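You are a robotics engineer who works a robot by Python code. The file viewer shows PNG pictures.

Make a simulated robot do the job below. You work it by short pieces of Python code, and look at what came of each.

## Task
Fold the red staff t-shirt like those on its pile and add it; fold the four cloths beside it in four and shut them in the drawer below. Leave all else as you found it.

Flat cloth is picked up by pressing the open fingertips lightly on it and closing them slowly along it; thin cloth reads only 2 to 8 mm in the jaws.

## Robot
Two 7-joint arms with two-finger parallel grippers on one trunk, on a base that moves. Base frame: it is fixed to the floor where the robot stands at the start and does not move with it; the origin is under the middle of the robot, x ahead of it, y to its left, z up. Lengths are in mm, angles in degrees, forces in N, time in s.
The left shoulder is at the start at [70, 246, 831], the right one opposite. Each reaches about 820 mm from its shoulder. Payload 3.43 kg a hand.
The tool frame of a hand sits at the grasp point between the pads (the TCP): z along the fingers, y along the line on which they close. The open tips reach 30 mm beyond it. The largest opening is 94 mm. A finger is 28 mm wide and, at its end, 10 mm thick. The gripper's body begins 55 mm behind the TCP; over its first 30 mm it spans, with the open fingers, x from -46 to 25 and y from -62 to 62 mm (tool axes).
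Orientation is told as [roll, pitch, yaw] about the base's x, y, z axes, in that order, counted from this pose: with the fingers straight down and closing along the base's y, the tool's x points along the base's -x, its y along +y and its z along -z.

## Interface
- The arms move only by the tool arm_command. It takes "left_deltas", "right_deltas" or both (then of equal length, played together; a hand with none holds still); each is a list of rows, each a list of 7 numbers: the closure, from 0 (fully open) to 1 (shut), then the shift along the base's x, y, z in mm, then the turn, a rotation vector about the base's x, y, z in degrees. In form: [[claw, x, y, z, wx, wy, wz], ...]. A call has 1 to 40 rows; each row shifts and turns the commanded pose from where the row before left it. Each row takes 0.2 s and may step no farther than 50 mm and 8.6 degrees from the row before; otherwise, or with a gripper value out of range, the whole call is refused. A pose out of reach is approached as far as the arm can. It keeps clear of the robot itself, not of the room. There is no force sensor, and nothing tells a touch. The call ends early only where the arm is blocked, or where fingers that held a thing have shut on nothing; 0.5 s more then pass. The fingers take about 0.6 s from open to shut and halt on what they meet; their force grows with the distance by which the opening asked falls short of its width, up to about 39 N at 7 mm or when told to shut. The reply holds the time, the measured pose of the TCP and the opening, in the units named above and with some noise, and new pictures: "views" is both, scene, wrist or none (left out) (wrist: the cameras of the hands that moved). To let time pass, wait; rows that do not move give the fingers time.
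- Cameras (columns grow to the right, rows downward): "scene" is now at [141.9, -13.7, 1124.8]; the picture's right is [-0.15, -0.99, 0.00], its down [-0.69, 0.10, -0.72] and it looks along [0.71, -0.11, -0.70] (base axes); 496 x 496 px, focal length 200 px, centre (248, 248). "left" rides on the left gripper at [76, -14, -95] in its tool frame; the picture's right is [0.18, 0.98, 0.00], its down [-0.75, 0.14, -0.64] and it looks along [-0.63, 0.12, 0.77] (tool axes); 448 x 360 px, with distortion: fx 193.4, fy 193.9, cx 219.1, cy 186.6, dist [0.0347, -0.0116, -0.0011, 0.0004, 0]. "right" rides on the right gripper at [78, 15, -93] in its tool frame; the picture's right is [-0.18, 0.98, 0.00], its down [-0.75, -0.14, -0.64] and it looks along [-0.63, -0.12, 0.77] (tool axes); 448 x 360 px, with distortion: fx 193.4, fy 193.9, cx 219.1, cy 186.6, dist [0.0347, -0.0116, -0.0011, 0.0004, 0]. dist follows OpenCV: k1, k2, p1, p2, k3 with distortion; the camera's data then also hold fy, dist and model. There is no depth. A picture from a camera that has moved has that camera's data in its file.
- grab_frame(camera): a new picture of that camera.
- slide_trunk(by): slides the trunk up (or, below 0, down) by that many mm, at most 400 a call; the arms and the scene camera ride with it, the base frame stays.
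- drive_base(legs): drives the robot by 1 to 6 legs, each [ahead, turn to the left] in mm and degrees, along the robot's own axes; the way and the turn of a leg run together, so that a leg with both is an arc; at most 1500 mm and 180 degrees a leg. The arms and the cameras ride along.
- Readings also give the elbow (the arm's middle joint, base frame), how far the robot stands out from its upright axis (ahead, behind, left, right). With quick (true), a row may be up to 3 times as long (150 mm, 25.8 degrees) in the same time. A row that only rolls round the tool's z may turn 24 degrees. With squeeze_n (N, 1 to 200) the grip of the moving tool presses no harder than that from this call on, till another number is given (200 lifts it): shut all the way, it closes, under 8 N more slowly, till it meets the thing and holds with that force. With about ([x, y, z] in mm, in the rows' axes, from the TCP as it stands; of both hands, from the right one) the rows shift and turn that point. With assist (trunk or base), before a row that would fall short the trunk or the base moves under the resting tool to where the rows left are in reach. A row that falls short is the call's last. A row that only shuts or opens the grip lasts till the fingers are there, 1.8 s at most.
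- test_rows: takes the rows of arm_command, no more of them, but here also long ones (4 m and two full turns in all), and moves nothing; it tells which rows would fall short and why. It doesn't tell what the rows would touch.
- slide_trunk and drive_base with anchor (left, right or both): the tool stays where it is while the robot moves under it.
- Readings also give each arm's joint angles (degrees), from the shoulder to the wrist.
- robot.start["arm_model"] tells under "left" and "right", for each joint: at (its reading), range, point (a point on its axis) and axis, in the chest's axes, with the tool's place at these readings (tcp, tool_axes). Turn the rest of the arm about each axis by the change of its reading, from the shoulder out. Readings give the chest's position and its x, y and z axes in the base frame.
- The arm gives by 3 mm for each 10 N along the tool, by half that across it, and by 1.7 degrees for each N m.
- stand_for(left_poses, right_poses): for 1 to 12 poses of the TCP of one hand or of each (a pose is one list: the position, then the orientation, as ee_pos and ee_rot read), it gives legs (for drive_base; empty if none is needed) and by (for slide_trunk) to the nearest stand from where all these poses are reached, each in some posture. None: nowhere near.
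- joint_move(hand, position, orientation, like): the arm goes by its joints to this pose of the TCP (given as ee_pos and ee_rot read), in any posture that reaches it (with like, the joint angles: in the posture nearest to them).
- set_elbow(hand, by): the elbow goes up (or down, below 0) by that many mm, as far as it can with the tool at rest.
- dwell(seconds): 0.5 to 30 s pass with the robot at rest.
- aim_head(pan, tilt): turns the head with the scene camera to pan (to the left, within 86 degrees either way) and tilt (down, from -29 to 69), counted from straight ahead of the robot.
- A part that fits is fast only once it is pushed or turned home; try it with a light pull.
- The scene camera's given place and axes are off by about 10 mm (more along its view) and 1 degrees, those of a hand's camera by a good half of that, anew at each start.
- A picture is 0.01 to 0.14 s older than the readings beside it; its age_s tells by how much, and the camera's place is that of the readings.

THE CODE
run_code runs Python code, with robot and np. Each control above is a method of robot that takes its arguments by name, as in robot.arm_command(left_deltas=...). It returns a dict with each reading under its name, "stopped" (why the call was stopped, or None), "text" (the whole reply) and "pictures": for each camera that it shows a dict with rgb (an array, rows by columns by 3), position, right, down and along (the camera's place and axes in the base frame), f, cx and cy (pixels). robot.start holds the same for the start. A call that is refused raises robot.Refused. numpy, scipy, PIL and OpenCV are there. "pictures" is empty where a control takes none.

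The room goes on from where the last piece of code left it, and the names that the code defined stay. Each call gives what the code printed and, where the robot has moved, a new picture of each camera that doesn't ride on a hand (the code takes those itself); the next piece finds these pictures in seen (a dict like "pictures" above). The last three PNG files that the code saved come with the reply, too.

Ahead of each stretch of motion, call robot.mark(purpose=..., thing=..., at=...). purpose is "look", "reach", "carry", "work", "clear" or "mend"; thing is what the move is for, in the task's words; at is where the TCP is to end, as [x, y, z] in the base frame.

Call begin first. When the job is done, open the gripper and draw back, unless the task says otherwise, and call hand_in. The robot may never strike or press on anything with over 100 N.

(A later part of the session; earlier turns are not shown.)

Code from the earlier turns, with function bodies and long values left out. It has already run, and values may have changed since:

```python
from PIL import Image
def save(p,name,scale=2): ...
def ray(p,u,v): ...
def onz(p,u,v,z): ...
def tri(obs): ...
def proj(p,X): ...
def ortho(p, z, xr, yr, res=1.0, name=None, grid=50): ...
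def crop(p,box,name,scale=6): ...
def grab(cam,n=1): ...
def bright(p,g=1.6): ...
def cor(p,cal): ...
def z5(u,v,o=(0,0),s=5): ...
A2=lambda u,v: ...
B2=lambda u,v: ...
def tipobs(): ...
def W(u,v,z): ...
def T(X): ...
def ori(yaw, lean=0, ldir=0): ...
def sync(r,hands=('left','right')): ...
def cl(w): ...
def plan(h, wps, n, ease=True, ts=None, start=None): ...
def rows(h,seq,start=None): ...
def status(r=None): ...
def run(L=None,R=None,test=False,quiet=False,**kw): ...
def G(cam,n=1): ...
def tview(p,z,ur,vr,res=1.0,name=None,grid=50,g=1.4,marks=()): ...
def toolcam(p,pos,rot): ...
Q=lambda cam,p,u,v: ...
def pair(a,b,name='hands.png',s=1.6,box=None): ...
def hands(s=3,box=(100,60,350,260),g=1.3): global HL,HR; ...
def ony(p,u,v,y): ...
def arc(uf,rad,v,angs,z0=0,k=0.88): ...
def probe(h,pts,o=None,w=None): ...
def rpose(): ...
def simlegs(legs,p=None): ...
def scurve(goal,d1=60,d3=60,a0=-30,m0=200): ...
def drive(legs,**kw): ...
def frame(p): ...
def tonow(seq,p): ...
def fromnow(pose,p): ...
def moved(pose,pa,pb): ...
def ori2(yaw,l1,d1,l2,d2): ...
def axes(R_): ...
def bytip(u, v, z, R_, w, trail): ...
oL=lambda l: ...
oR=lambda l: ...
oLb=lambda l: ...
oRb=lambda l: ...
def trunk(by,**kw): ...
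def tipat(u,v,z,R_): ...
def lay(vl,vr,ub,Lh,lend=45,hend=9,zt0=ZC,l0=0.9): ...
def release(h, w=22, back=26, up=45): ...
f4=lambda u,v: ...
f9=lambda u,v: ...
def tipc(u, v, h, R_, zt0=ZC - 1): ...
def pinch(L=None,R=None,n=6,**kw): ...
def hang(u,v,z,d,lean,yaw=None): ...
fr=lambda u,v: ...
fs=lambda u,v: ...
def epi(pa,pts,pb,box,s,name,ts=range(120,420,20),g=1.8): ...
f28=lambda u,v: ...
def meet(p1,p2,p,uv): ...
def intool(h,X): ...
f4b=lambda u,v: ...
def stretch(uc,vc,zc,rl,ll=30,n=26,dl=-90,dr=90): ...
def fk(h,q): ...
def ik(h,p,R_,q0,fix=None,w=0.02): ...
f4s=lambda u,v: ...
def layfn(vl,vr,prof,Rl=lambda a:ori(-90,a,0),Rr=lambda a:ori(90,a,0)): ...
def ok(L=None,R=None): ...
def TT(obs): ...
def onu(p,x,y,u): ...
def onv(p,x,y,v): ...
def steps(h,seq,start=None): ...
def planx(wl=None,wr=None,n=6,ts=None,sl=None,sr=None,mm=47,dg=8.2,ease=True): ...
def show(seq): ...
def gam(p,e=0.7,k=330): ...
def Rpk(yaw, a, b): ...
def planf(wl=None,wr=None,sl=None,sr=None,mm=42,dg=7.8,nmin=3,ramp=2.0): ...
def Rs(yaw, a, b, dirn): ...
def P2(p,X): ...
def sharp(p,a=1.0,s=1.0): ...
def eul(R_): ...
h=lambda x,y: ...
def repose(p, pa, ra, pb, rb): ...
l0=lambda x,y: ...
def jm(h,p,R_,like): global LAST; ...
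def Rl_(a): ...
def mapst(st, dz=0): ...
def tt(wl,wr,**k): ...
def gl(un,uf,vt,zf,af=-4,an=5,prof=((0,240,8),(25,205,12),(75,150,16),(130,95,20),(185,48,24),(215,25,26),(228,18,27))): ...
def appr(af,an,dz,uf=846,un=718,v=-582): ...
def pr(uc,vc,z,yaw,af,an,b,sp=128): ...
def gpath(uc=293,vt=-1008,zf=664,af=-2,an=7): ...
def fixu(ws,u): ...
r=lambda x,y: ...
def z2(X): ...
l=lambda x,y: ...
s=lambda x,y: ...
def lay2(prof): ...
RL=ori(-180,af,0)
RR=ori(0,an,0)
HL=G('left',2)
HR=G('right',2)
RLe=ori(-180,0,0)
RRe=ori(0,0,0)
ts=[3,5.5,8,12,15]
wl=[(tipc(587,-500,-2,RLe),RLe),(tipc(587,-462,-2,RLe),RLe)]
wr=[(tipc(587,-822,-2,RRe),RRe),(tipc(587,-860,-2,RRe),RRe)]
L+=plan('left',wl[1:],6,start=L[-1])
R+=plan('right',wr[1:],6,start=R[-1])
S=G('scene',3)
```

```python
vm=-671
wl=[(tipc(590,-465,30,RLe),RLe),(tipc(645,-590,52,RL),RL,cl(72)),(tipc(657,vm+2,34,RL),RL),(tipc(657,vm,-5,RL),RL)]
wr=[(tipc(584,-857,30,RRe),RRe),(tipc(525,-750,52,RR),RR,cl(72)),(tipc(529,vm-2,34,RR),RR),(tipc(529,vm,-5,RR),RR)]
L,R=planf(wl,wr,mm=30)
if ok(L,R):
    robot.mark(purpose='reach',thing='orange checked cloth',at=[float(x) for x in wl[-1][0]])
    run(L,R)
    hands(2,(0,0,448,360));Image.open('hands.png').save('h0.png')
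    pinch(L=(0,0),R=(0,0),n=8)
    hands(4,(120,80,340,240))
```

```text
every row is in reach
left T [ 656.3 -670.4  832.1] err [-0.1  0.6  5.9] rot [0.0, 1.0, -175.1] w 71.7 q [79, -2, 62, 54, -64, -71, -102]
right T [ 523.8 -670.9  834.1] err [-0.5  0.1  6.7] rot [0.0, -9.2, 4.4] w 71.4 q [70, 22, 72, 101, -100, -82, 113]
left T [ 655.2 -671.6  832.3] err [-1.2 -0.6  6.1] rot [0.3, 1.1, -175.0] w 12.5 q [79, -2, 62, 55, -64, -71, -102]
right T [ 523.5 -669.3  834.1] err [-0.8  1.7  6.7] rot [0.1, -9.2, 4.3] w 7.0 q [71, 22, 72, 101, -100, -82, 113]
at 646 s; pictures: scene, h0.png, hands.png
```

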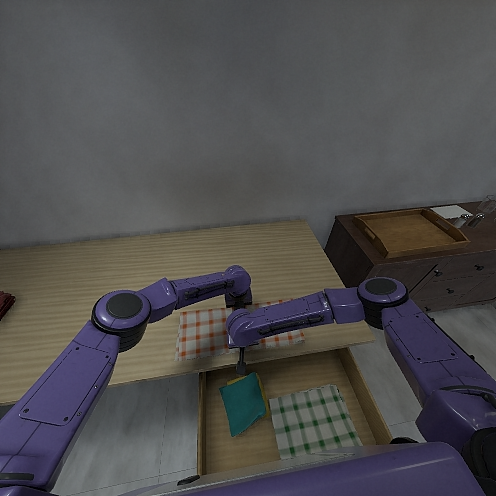

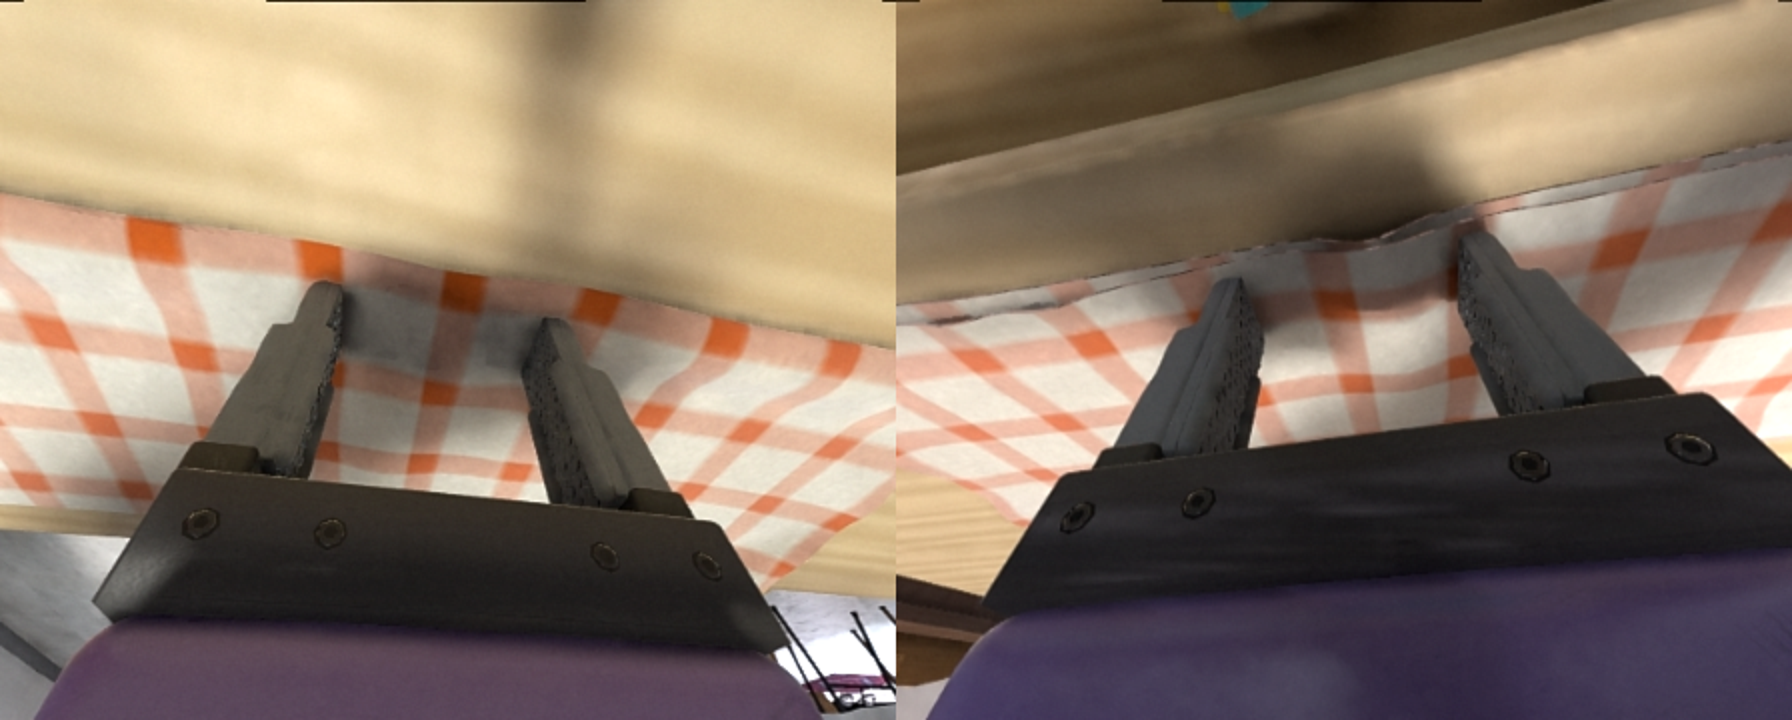

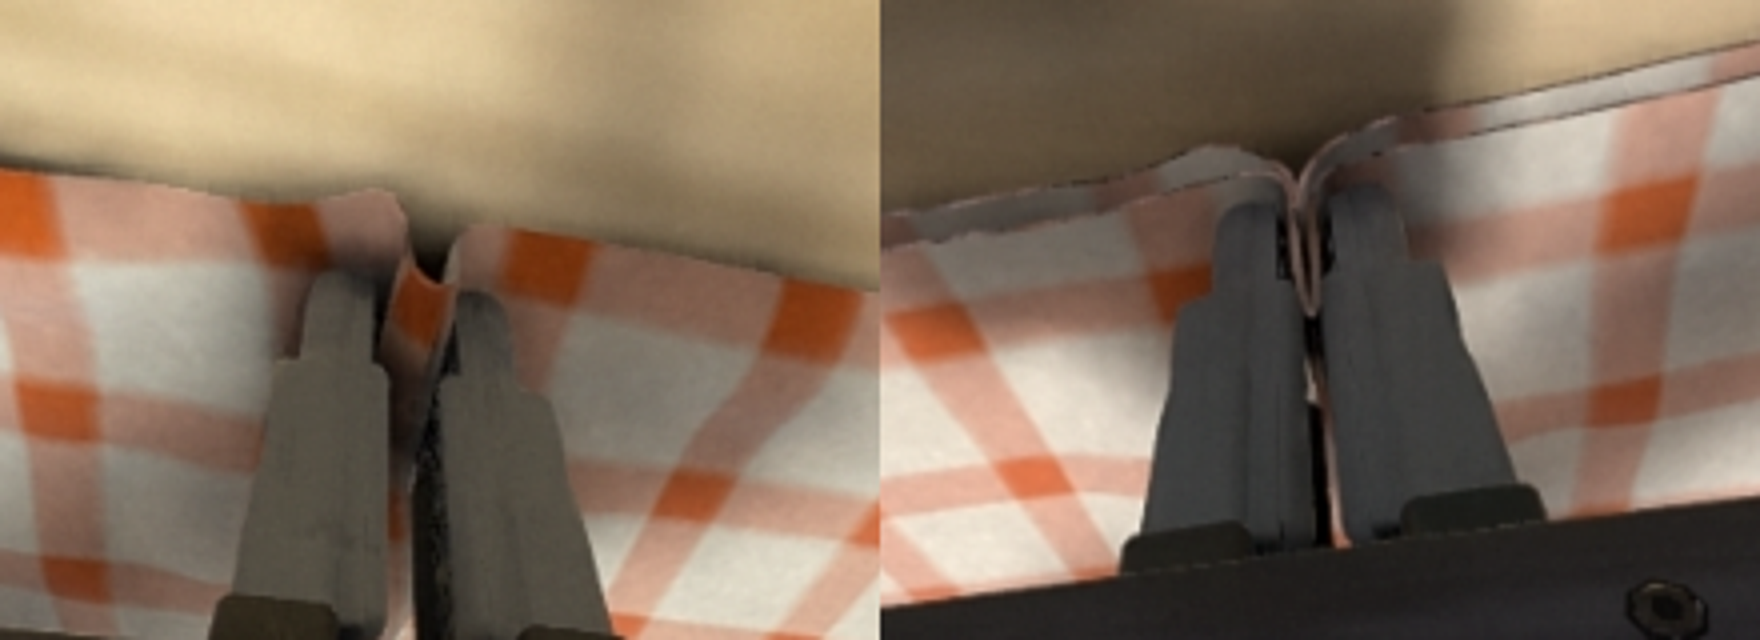

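```python
robot.mark(purpose='work',thing='orange checked cloth',at=[float(x) for x in tipc(657,vm,250,RL)])
L,R=planf([(tipc(657,vm,25,RL),RL)],[(tipc(529,vm,25,RR),RR)],mm=12)
L2,R2=planf([(tipc(657,vm,252,RL),RL)],[(tipc(529,vm,252,RR),RR)],sl=L[-1],sr=R[-1],mm=30)
L=plan('left',[(tipc(657,vm,25,RL),RL),(tipc(657,vm,252,RL),RL)],12,ts=[3.5,12],ease=False);R=plan('right',[(tipc(529,vm,25,RR),RR),(tipc(529,vm,252,RR),RR)],12,ts=[3.5,12],ease=False)
if ok(L,R):
    run(L,R)
    hands(2,(0,0,448,360))
    S=G('scene',3);crop(bright(S,1.5),(170,240,310,390),'s.png',6)
```

```text
every row is in reach
left T [ 655.9 -670.2 1084. ] err [-0.5  0.8  0.8] rot [-0.1, 1.1, -175.1] w 4.2 q [107, 8, 71, 74, -42, -94, -89]
right T [ 524.1 -671.1 1085.7] err [-0.2 -0.1  1.3] rot [0.0, -9.0, 4.4] w 7.0 q [99, 28, 86, 117, -59, -104, 121]
at 651 s; pictures: scene, hands.png, s.png
```

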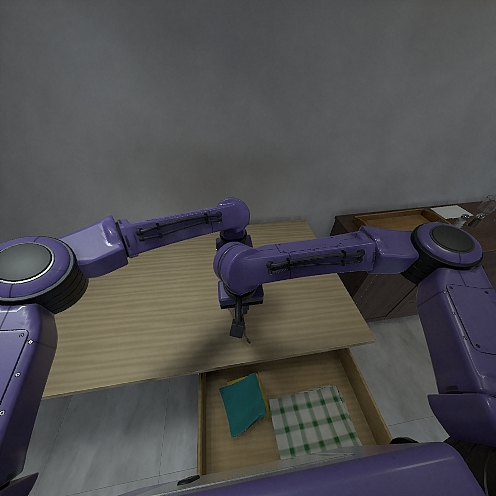

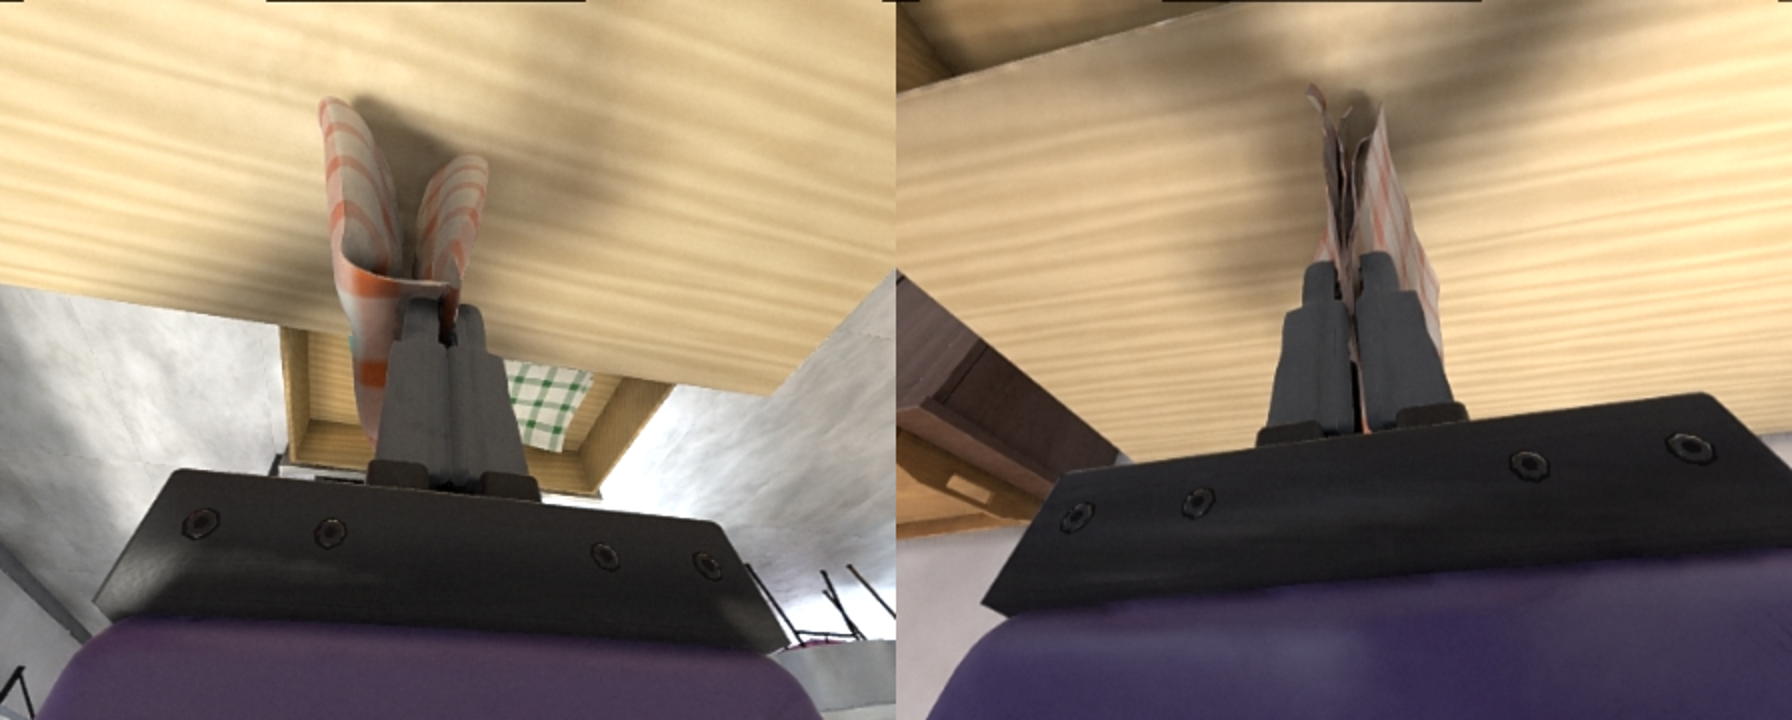

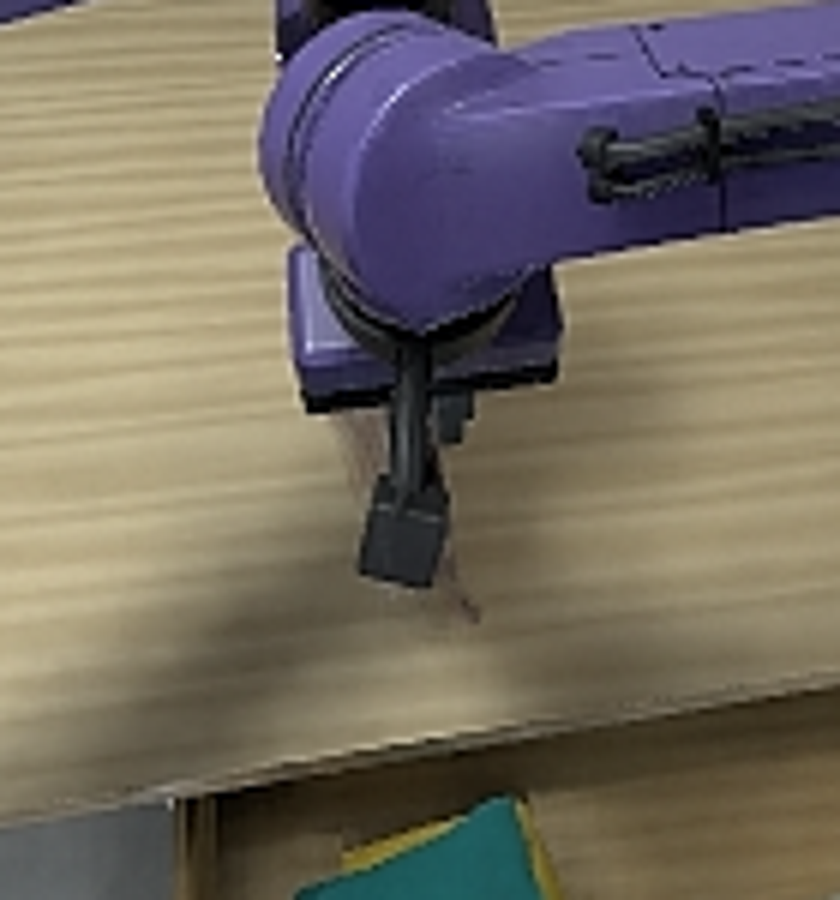

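```python
status()
legs=[[-106,-29.4]];st=simlegs(legs);m=mapst(st);print(st)
af,an=1,9
C=[pr(355,-935,1048,-14,af,an,5),pr(302,-990,1000,-2,af,an,10),pr(296,-1003,672+255,0,af,an,14)]
print(tt([m(c[0]) for c in C],[m(c[1]) for c in C],mm=34))
robot.mark(purpose='carry',thing='orange checked cloth',at=[float(x) for x in pr(296,-780,690,0,1,8,26)[0][0]])
drive(legs)
L,R=planf([c[0] for c in C],[c[1] for c in C],mm=32,dg=6.5)
if ok(L,R):
    run(L,R)
    hands(2,(0,0,448,360))
    S=G('scene',3);crop(bright(S,1.4),(200,250,380,430),'s.png',5.5)
```

```text
left T [ 655.9 -670.2 1084. ] err [-0.5  0.8  0.8] rot [-0.1, 1.1, -175.1] w 4.2 q [107, 8, 71, 74, -42, -94, -89]
right T [ 524.1 -671.1 1085.7] err [-0.2 -0.1  1.3] rot [0.0, -9.0, 4.4] w 7.0 q [99, 28, 86, 117, -59, -104, 121]
[  17.86892333 -617.31934079  -29.8       ]
('every row is in reach', 10, 1)
None robot [  16.7 -616.7  -30.1]
left T [ 474.5 -904.2 1083.1] err [0. 0. 0.] rot [-0.1, 0.8, 155.2] w 4.2 q [107, 8, 71, 74, -42, -94, -89]
right T [ 359.2 -840.4 1085.2] err [0. 0. 0.] rot [-0.1, -8.9, -25.1] w 6.7 q [99, 28, 86, 117, -59, -104, 121]
every row is in reach
left T [ 357.3 -995.9  956.1] err [-2.2 -0.2 -0. ] rot [14.1, 0.8, -175.5] w 4.2 q [98, -10, 61, 71, -60, -60, -56]
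right T [ 225.7 -996.6  955.9] err [-1.6 -0.7  0.1] rot [-13.9, -8.9, 6.7] w 6.7 q [79, 68, 77, 139, -98, -97, 75]
at 659 s; pictures: scene, hands.png, s.png
```

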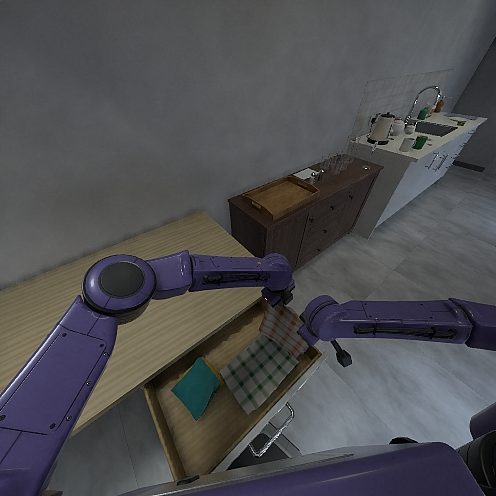

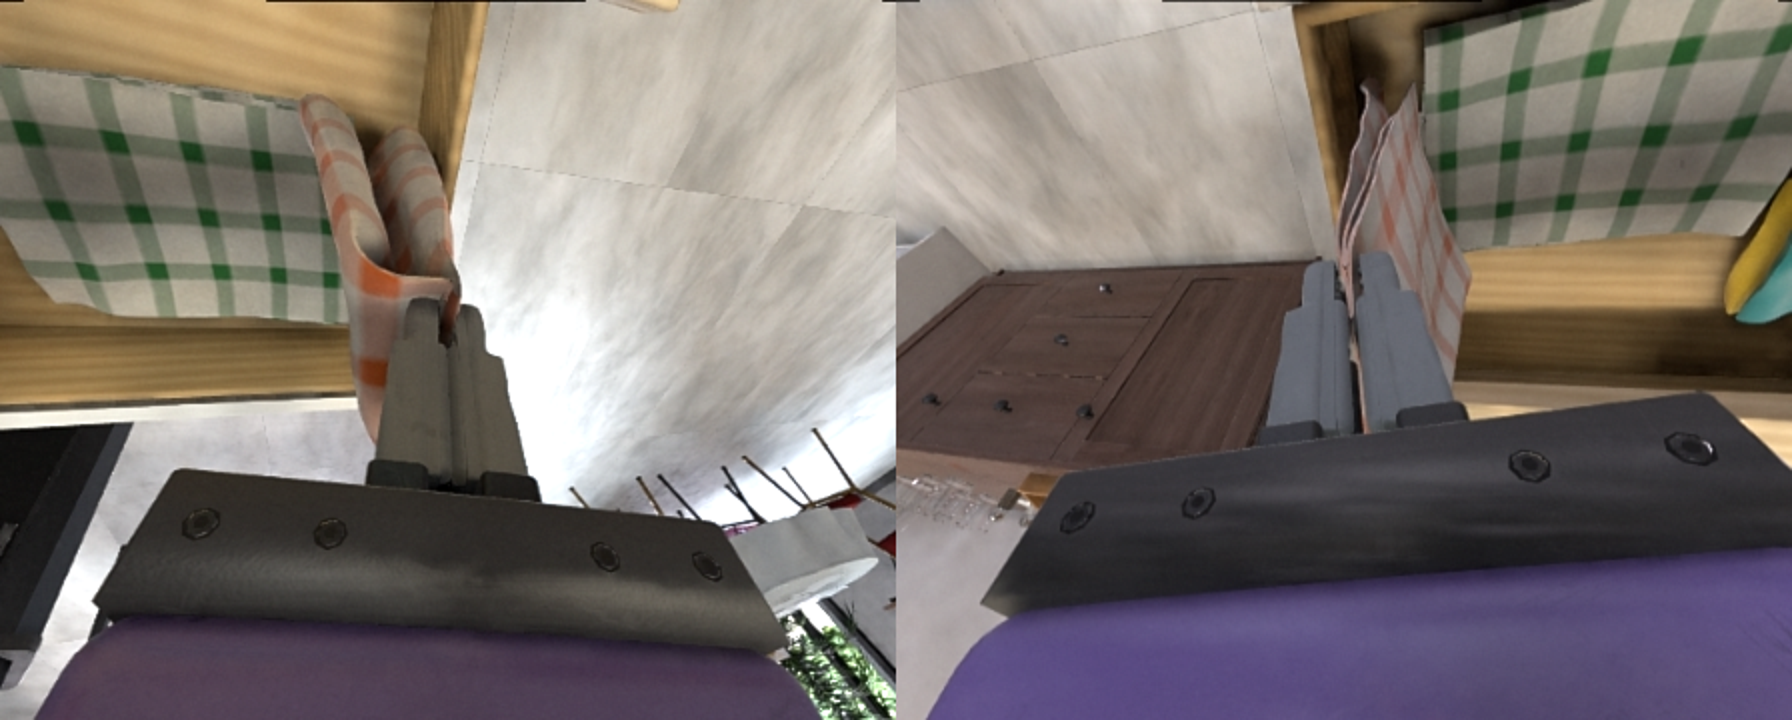

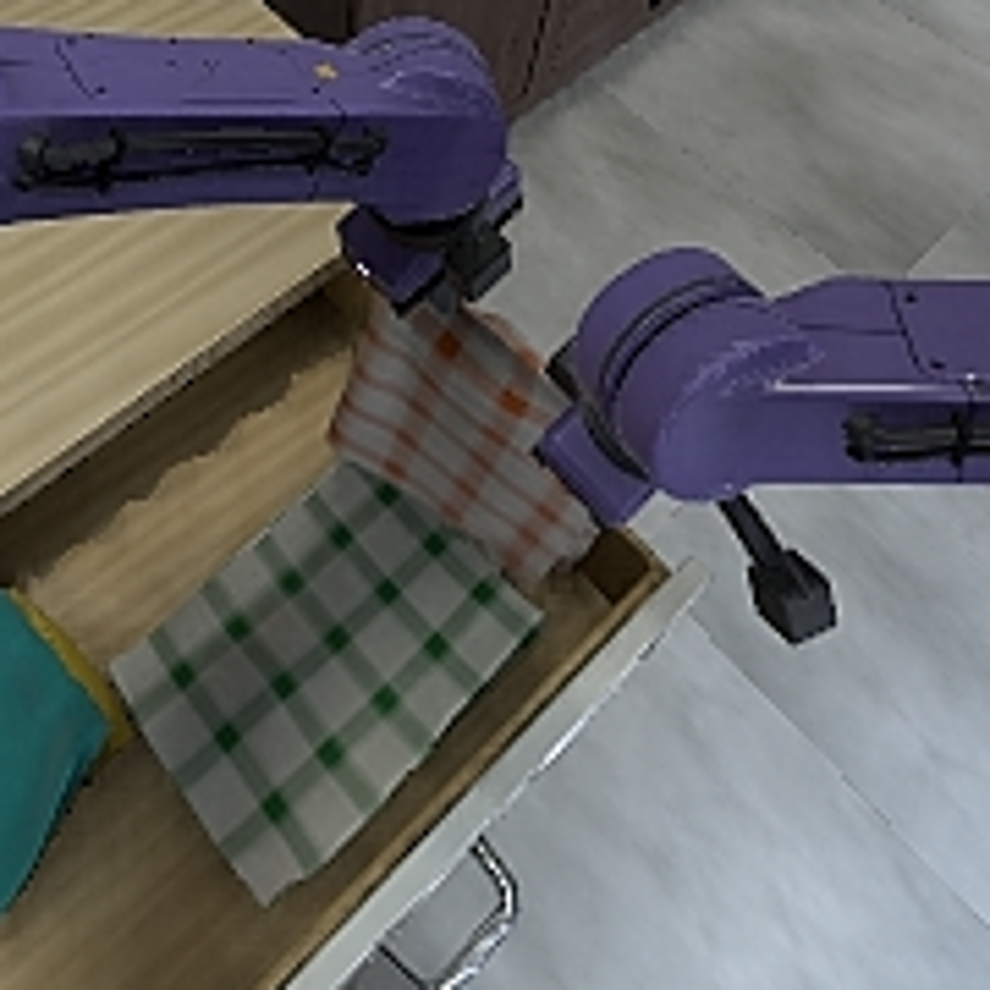

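```python
status()
S=G('scene',3);hands(2,(0,0,448,360))
s=lambda x,y:(S,200+x/5.5,250+y/5.5)
print('far',TT([s(332,440),(HL,308/2,96/2)]))
print('near',TT([s(525,585),(HR,(1414-896)/2,82/2)]))
tview(S,670,(100,600),(-1100,-480),0.62,'t.png',g=1.7)
```

```text
left T [ 357.3 -995.9  956.1] err [-2.2 -0.2 -0. ] rot [14.1, 0.8, -175.5] w 4.2 q [98, -10, 61, 71, -60, -60, -56]
right T [ 225.7 -996.6  955.9] err [-1.6 -0.7  0.1] rot [-13.9, -8.9, 6.7] w 6.7 q [79, 68, 77, 139, -98, -97, 75]
far (array([ 398. , -957.8,  690.8]), ([0.2, 0.2],))
near (array([  235.9, -1002.9,   677.4]), ([0.9, 0.9],))
at 660 s; pictures: hands.png, t.png
```

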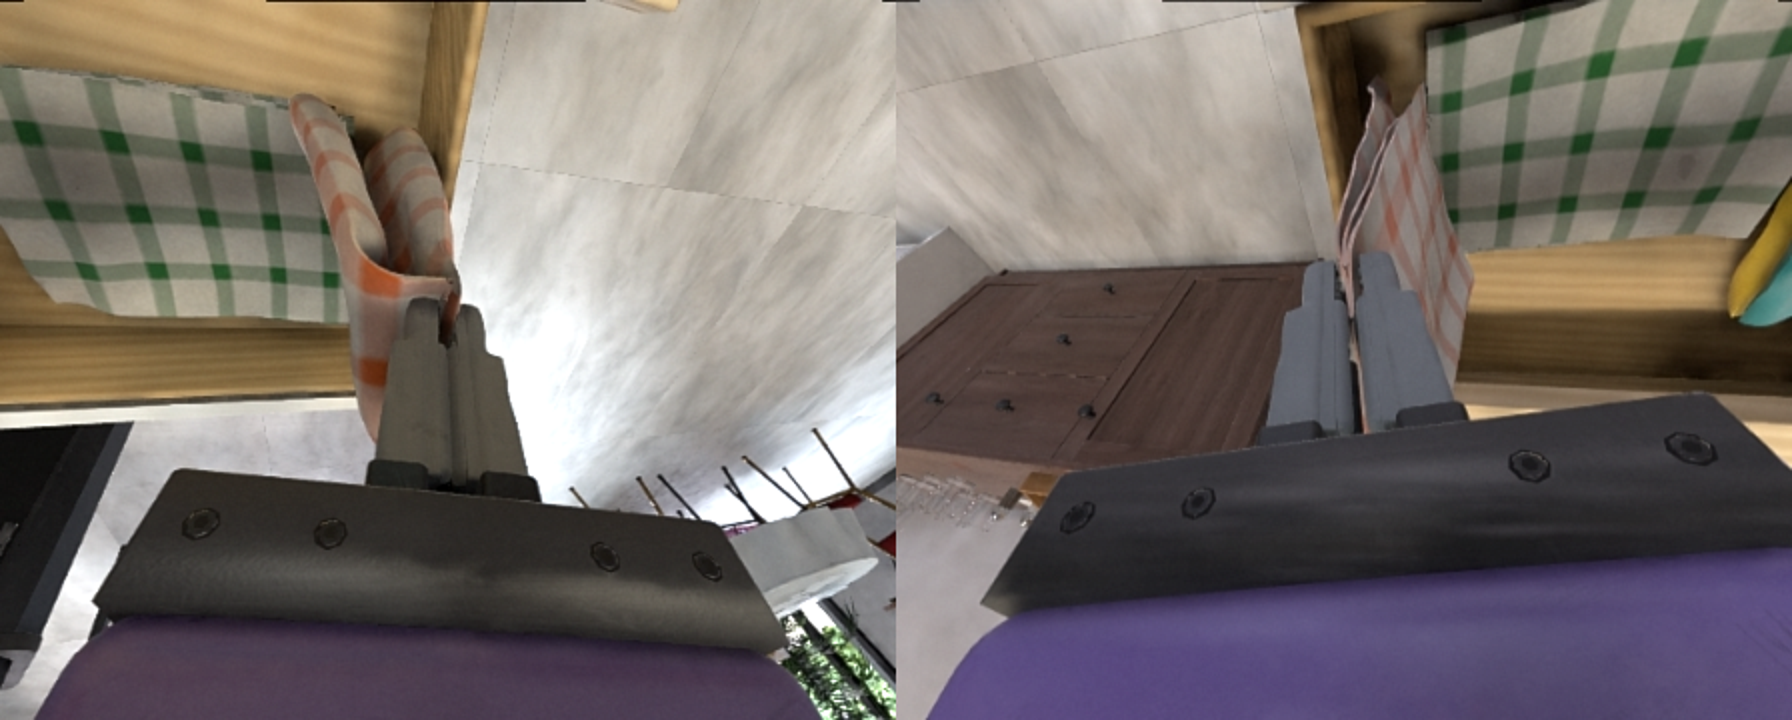

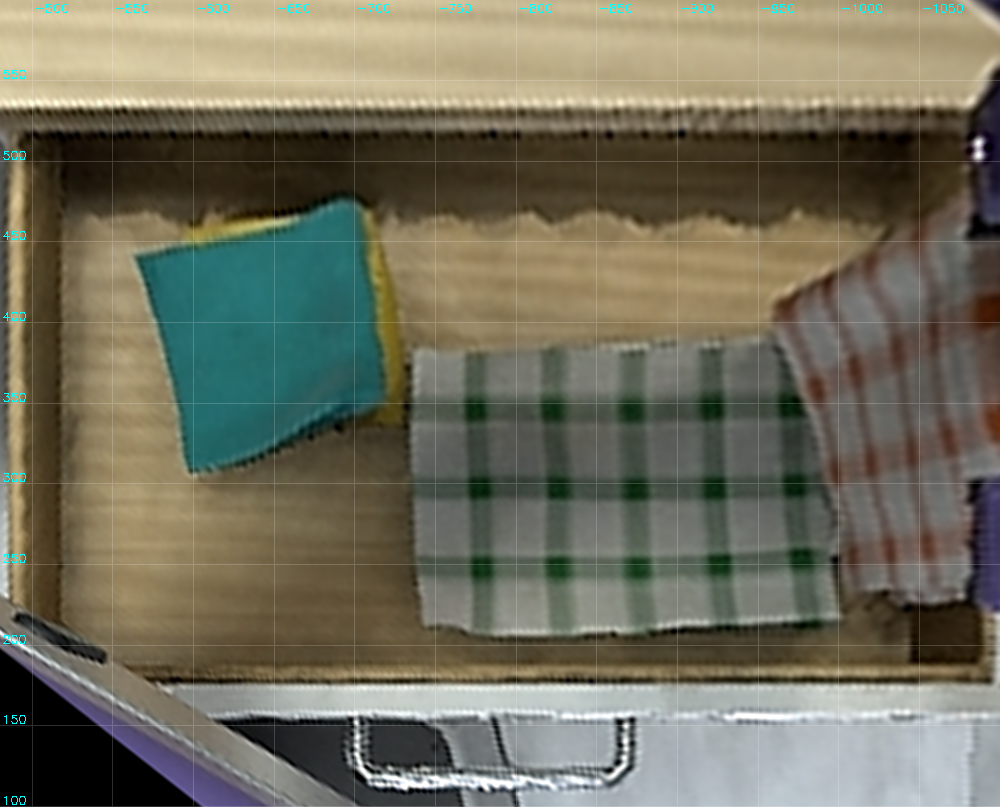

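```python
A=[pr(293,-1042,672+260,0,1,9,17)]
D=[pr(293+du,-997+s,672+h,0,1,an_,b) for s,h,b,an_,du in ((-8,238,17,9,0),(32,222,17,9,0),(80,178,18,9,0),(135,120,19,9,0),(185,70,21,8.5,1),(222,36,24,8,2),(238,18,26,8,2))]
L,R=planf([A[0][0]],[A[0][1]],mm=14)
L2,R2=planf([c[0] for c in D[:5]],[c[1] for c in D[:5]],sl=L[-1],sr=R[-1],mm=30)
if ok(L+L2,R+R2):
    run(L+L2,R+R2)
    hands(2,(0,0,448,360))
    S=G('scene',3);crop(bright(S,1.4),(190,270,370,450),'s.png',5.5)
```

```text
every row is in reach
left T [ 356.3 -801.3  770.8] err [-1.1 -0.1  0.8] rot [20.7, 0.9, -175.4] w 4.2 q [85, 12, 40, 100, -129, -34, -19]
right T [ 225.4 -801.5  770.8] err [-0.2 -0.1  1.1] rot [-21.2, -7.8, 7.4] w 6.7 q [52, 19, 64, 109, -116, -111, 113]
at 664 s; pictures: scene, hands.png, s.png
```

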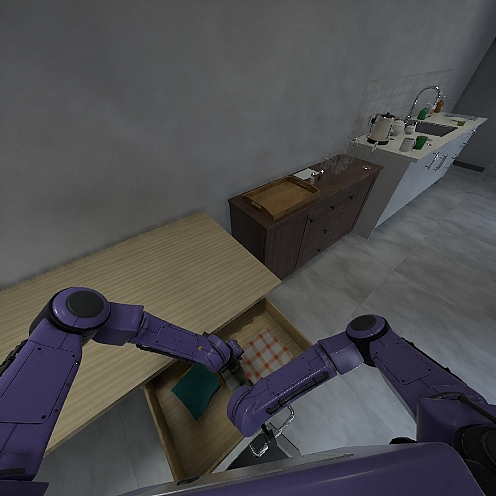

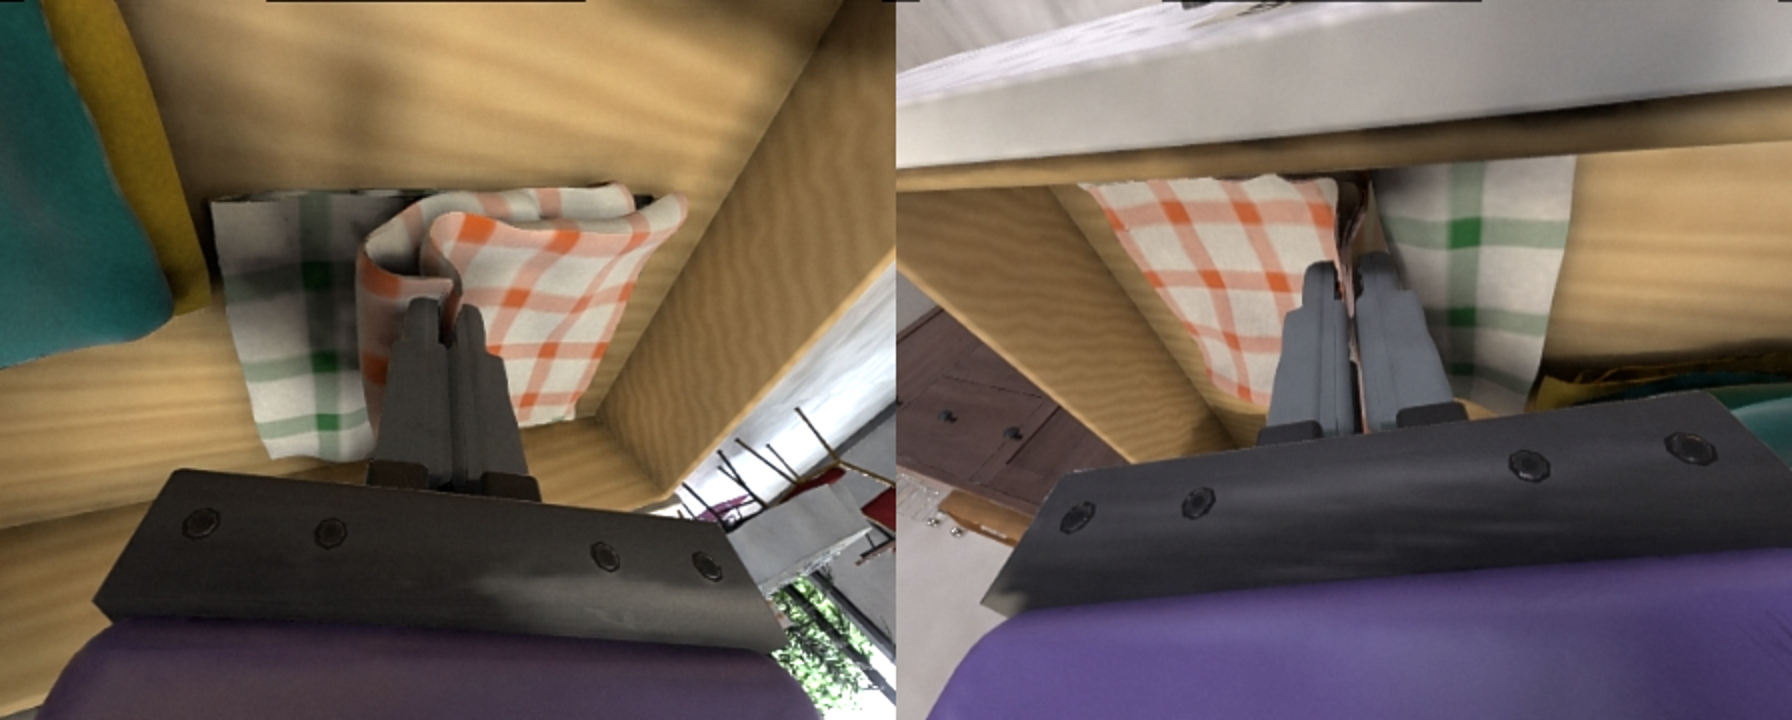

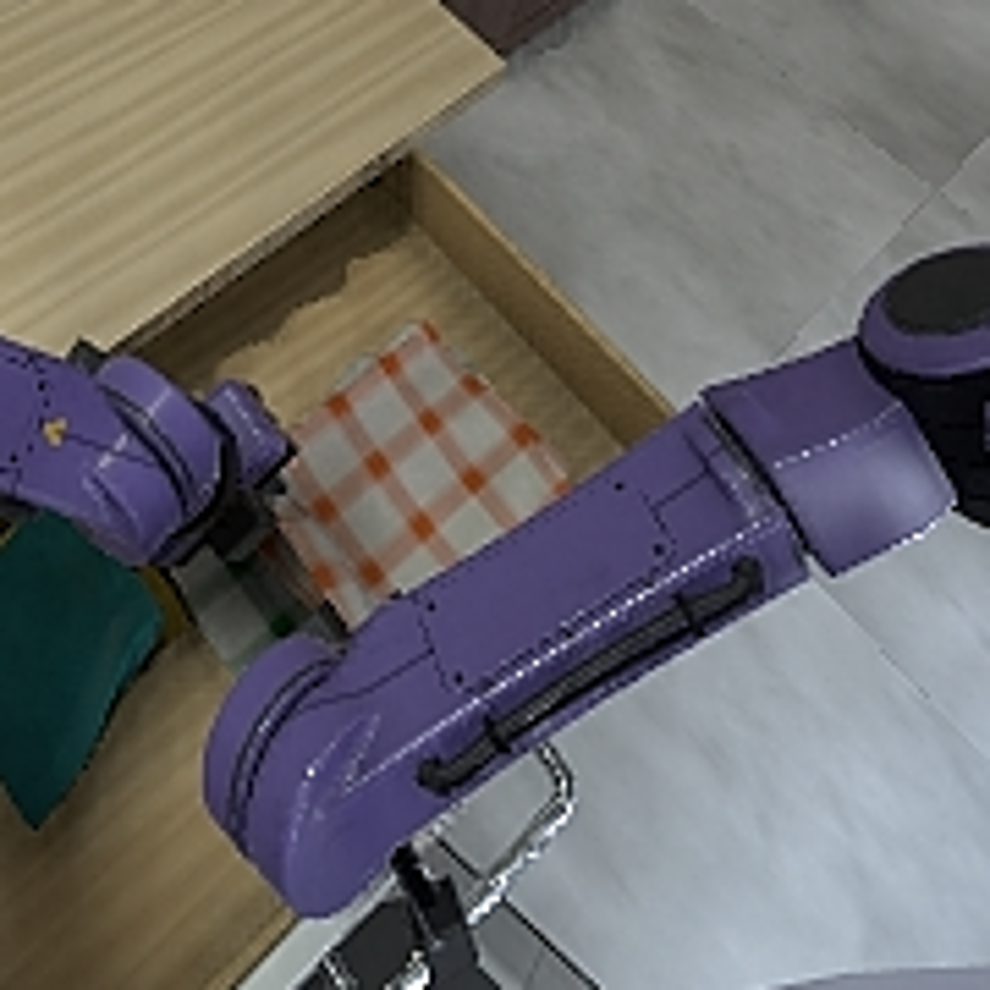

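```python
E=[pr(293+du,-997+s,672+h,0,1,an_,b) for s,h,b,an_,du in ((222,40,24,8,2),(241,21,26,8,2))]
L,R=planf([c[0] for c in E],[c[1] for c in E],mm=20)
if ok(L,R):
    run(L,R)
    hands(2,(0,0,448,360))
    S=G('scene',3);tview(S,680,(150,520),(-1080,-660),0.42,'t.png',g=1.7)
```

```text
every row is in reach
left T [ 357.4 -743.3  720.6] err [-1.1 -0.5  0.6] rot [26.0, 0.9, -175.2] w 4.2 q [71, 26, 44, 100, -155, -33, -13]
right T [ 226.2 -743.7  720.1] err [-0.6 -0.8  0.4] rot [-26.0, -7.2, 8.0] w 6.7 q [44, 4, 62, 90, -116, -113, 117]
at 666 s; pictures: scene, hands.png, t.png
```

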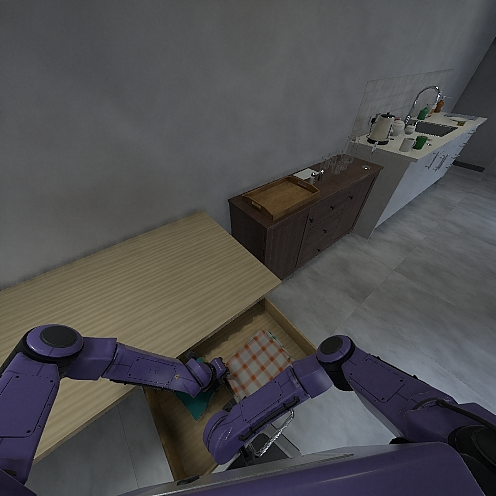

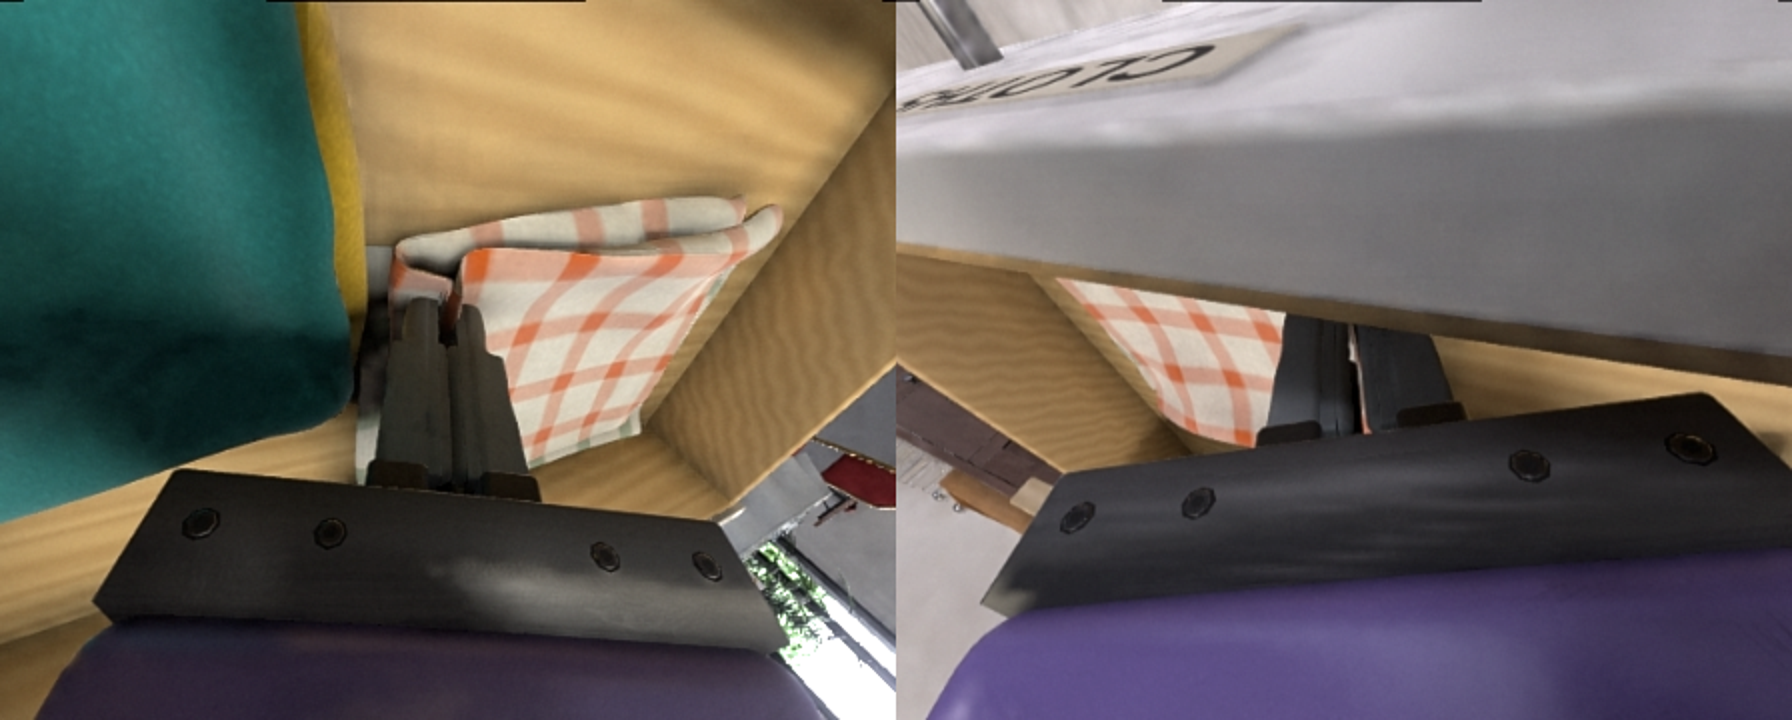

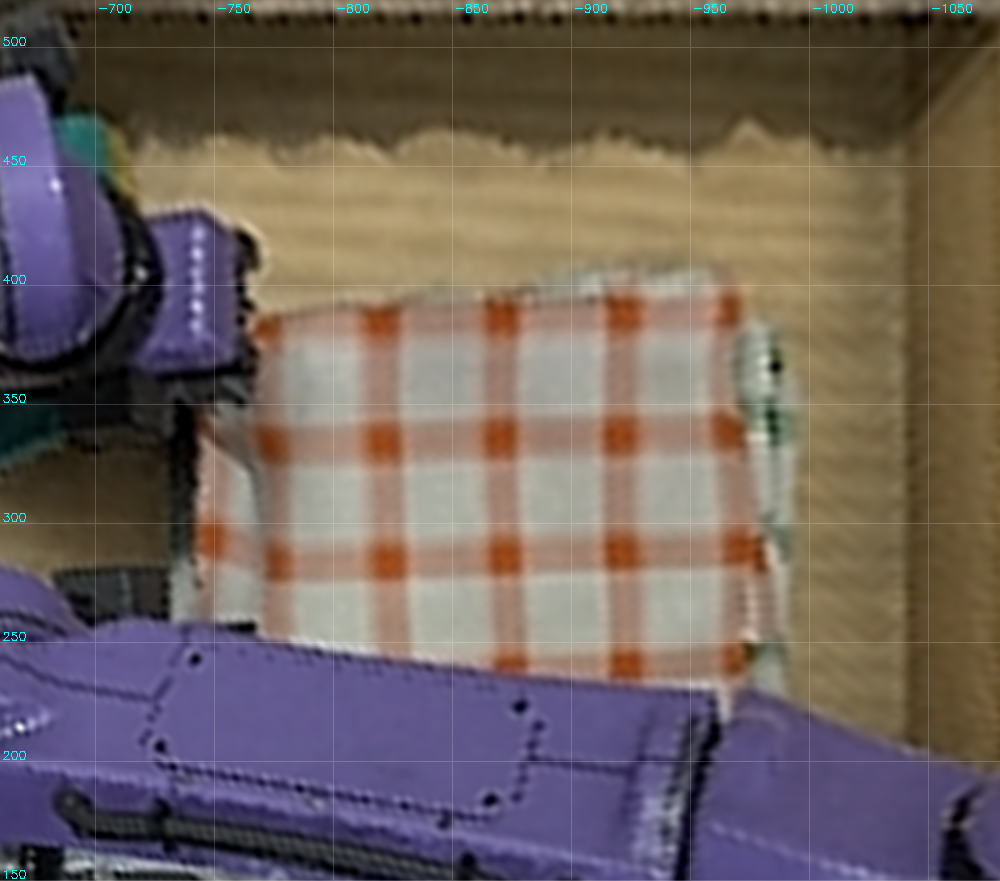

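```python
wl=fixu(release('left',20,14,60),358);wr=fixu(release('right',22,18,60),227)
L=plan('left',wl,9,ts=[3,5.5,9]);R=plan('right',wr,9,ts=[3,5.5,9])
L2,R2=planf([(W(385,-690,865),ori2(-172,18,-90,10,0)),(W(440,-600,960),ori(-150,25,-15),cl(40))],[(W(222,-735,850),ori2(5,16,-90,12,0)),(W(190,-770,880),ori(25,18,-20),cl(34))],sl=L[-1],sr=R[-1])
if ok(L+L2,R+R2):
    robot.mark(purpose='clear',thing='orange checked cloth',at=[float(x) for x in L2[-1][0]])
    run(L+L2,R+R2)
    hands(2,(0,0,448,360))
    S=G('scene',3);tview(S,680,(100,600),(-1100,-480),0.62,'t.png',g=1.7)
```

```text
left hand would fall short: row 16, 17 (row 16: joint 4 at its end (1 is at the shoulder); short by 11.0 mm and 2.0 degrees; the last pose is in reach with the trunk moved by -300.0 mm; with assist the robot looks for a place from which the rows are in reach)
at 666 s; pictures: scene
```

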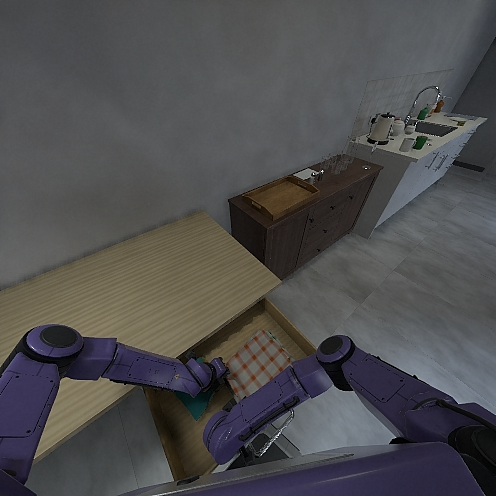

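```python
L2,R2=planf([(W(388,-690,868),ori2(-172,18,-90,10,0)),(W(520,-600,955),ori(-155,20,-15),cl(40))],[(W(222,-735,850),ori2(5,16,-90,12,0)),(W(190,-770,870),ori(25,18,-20),cl(34))],sl=L[-1],sr=R[-1])
if ok(L+L2,R+R2):
    robot.mark(purpose='clear',thing='orange checked cloth',at=[float(x) for x in L2[-1][0]])
    run(L+L2,R+R2)
    hands(2,(0,0,448,360))
    S=G('scene',3);tview(S,680,(100,600),(-1100,-480),0.62,'t.png',g=1.7)
```

```text
every row is in reach
left T [ 518.7 -601.   955.5] err [-1.3 -1.   0.5] rot [13.2, 15.1, -148.7] w 38.4 q [128, 55, 25, 131, -104, -61, -28]
right T [ 188.7 -770.3  870.5] err [-1.3 -0.3  0.5] rot [-12.9, -12.9, 31.1] w 34.6 q [4, 33, 106, 136, -142, -120, 62]
at 671 s; pictures: scene, hands.png, t.png
```

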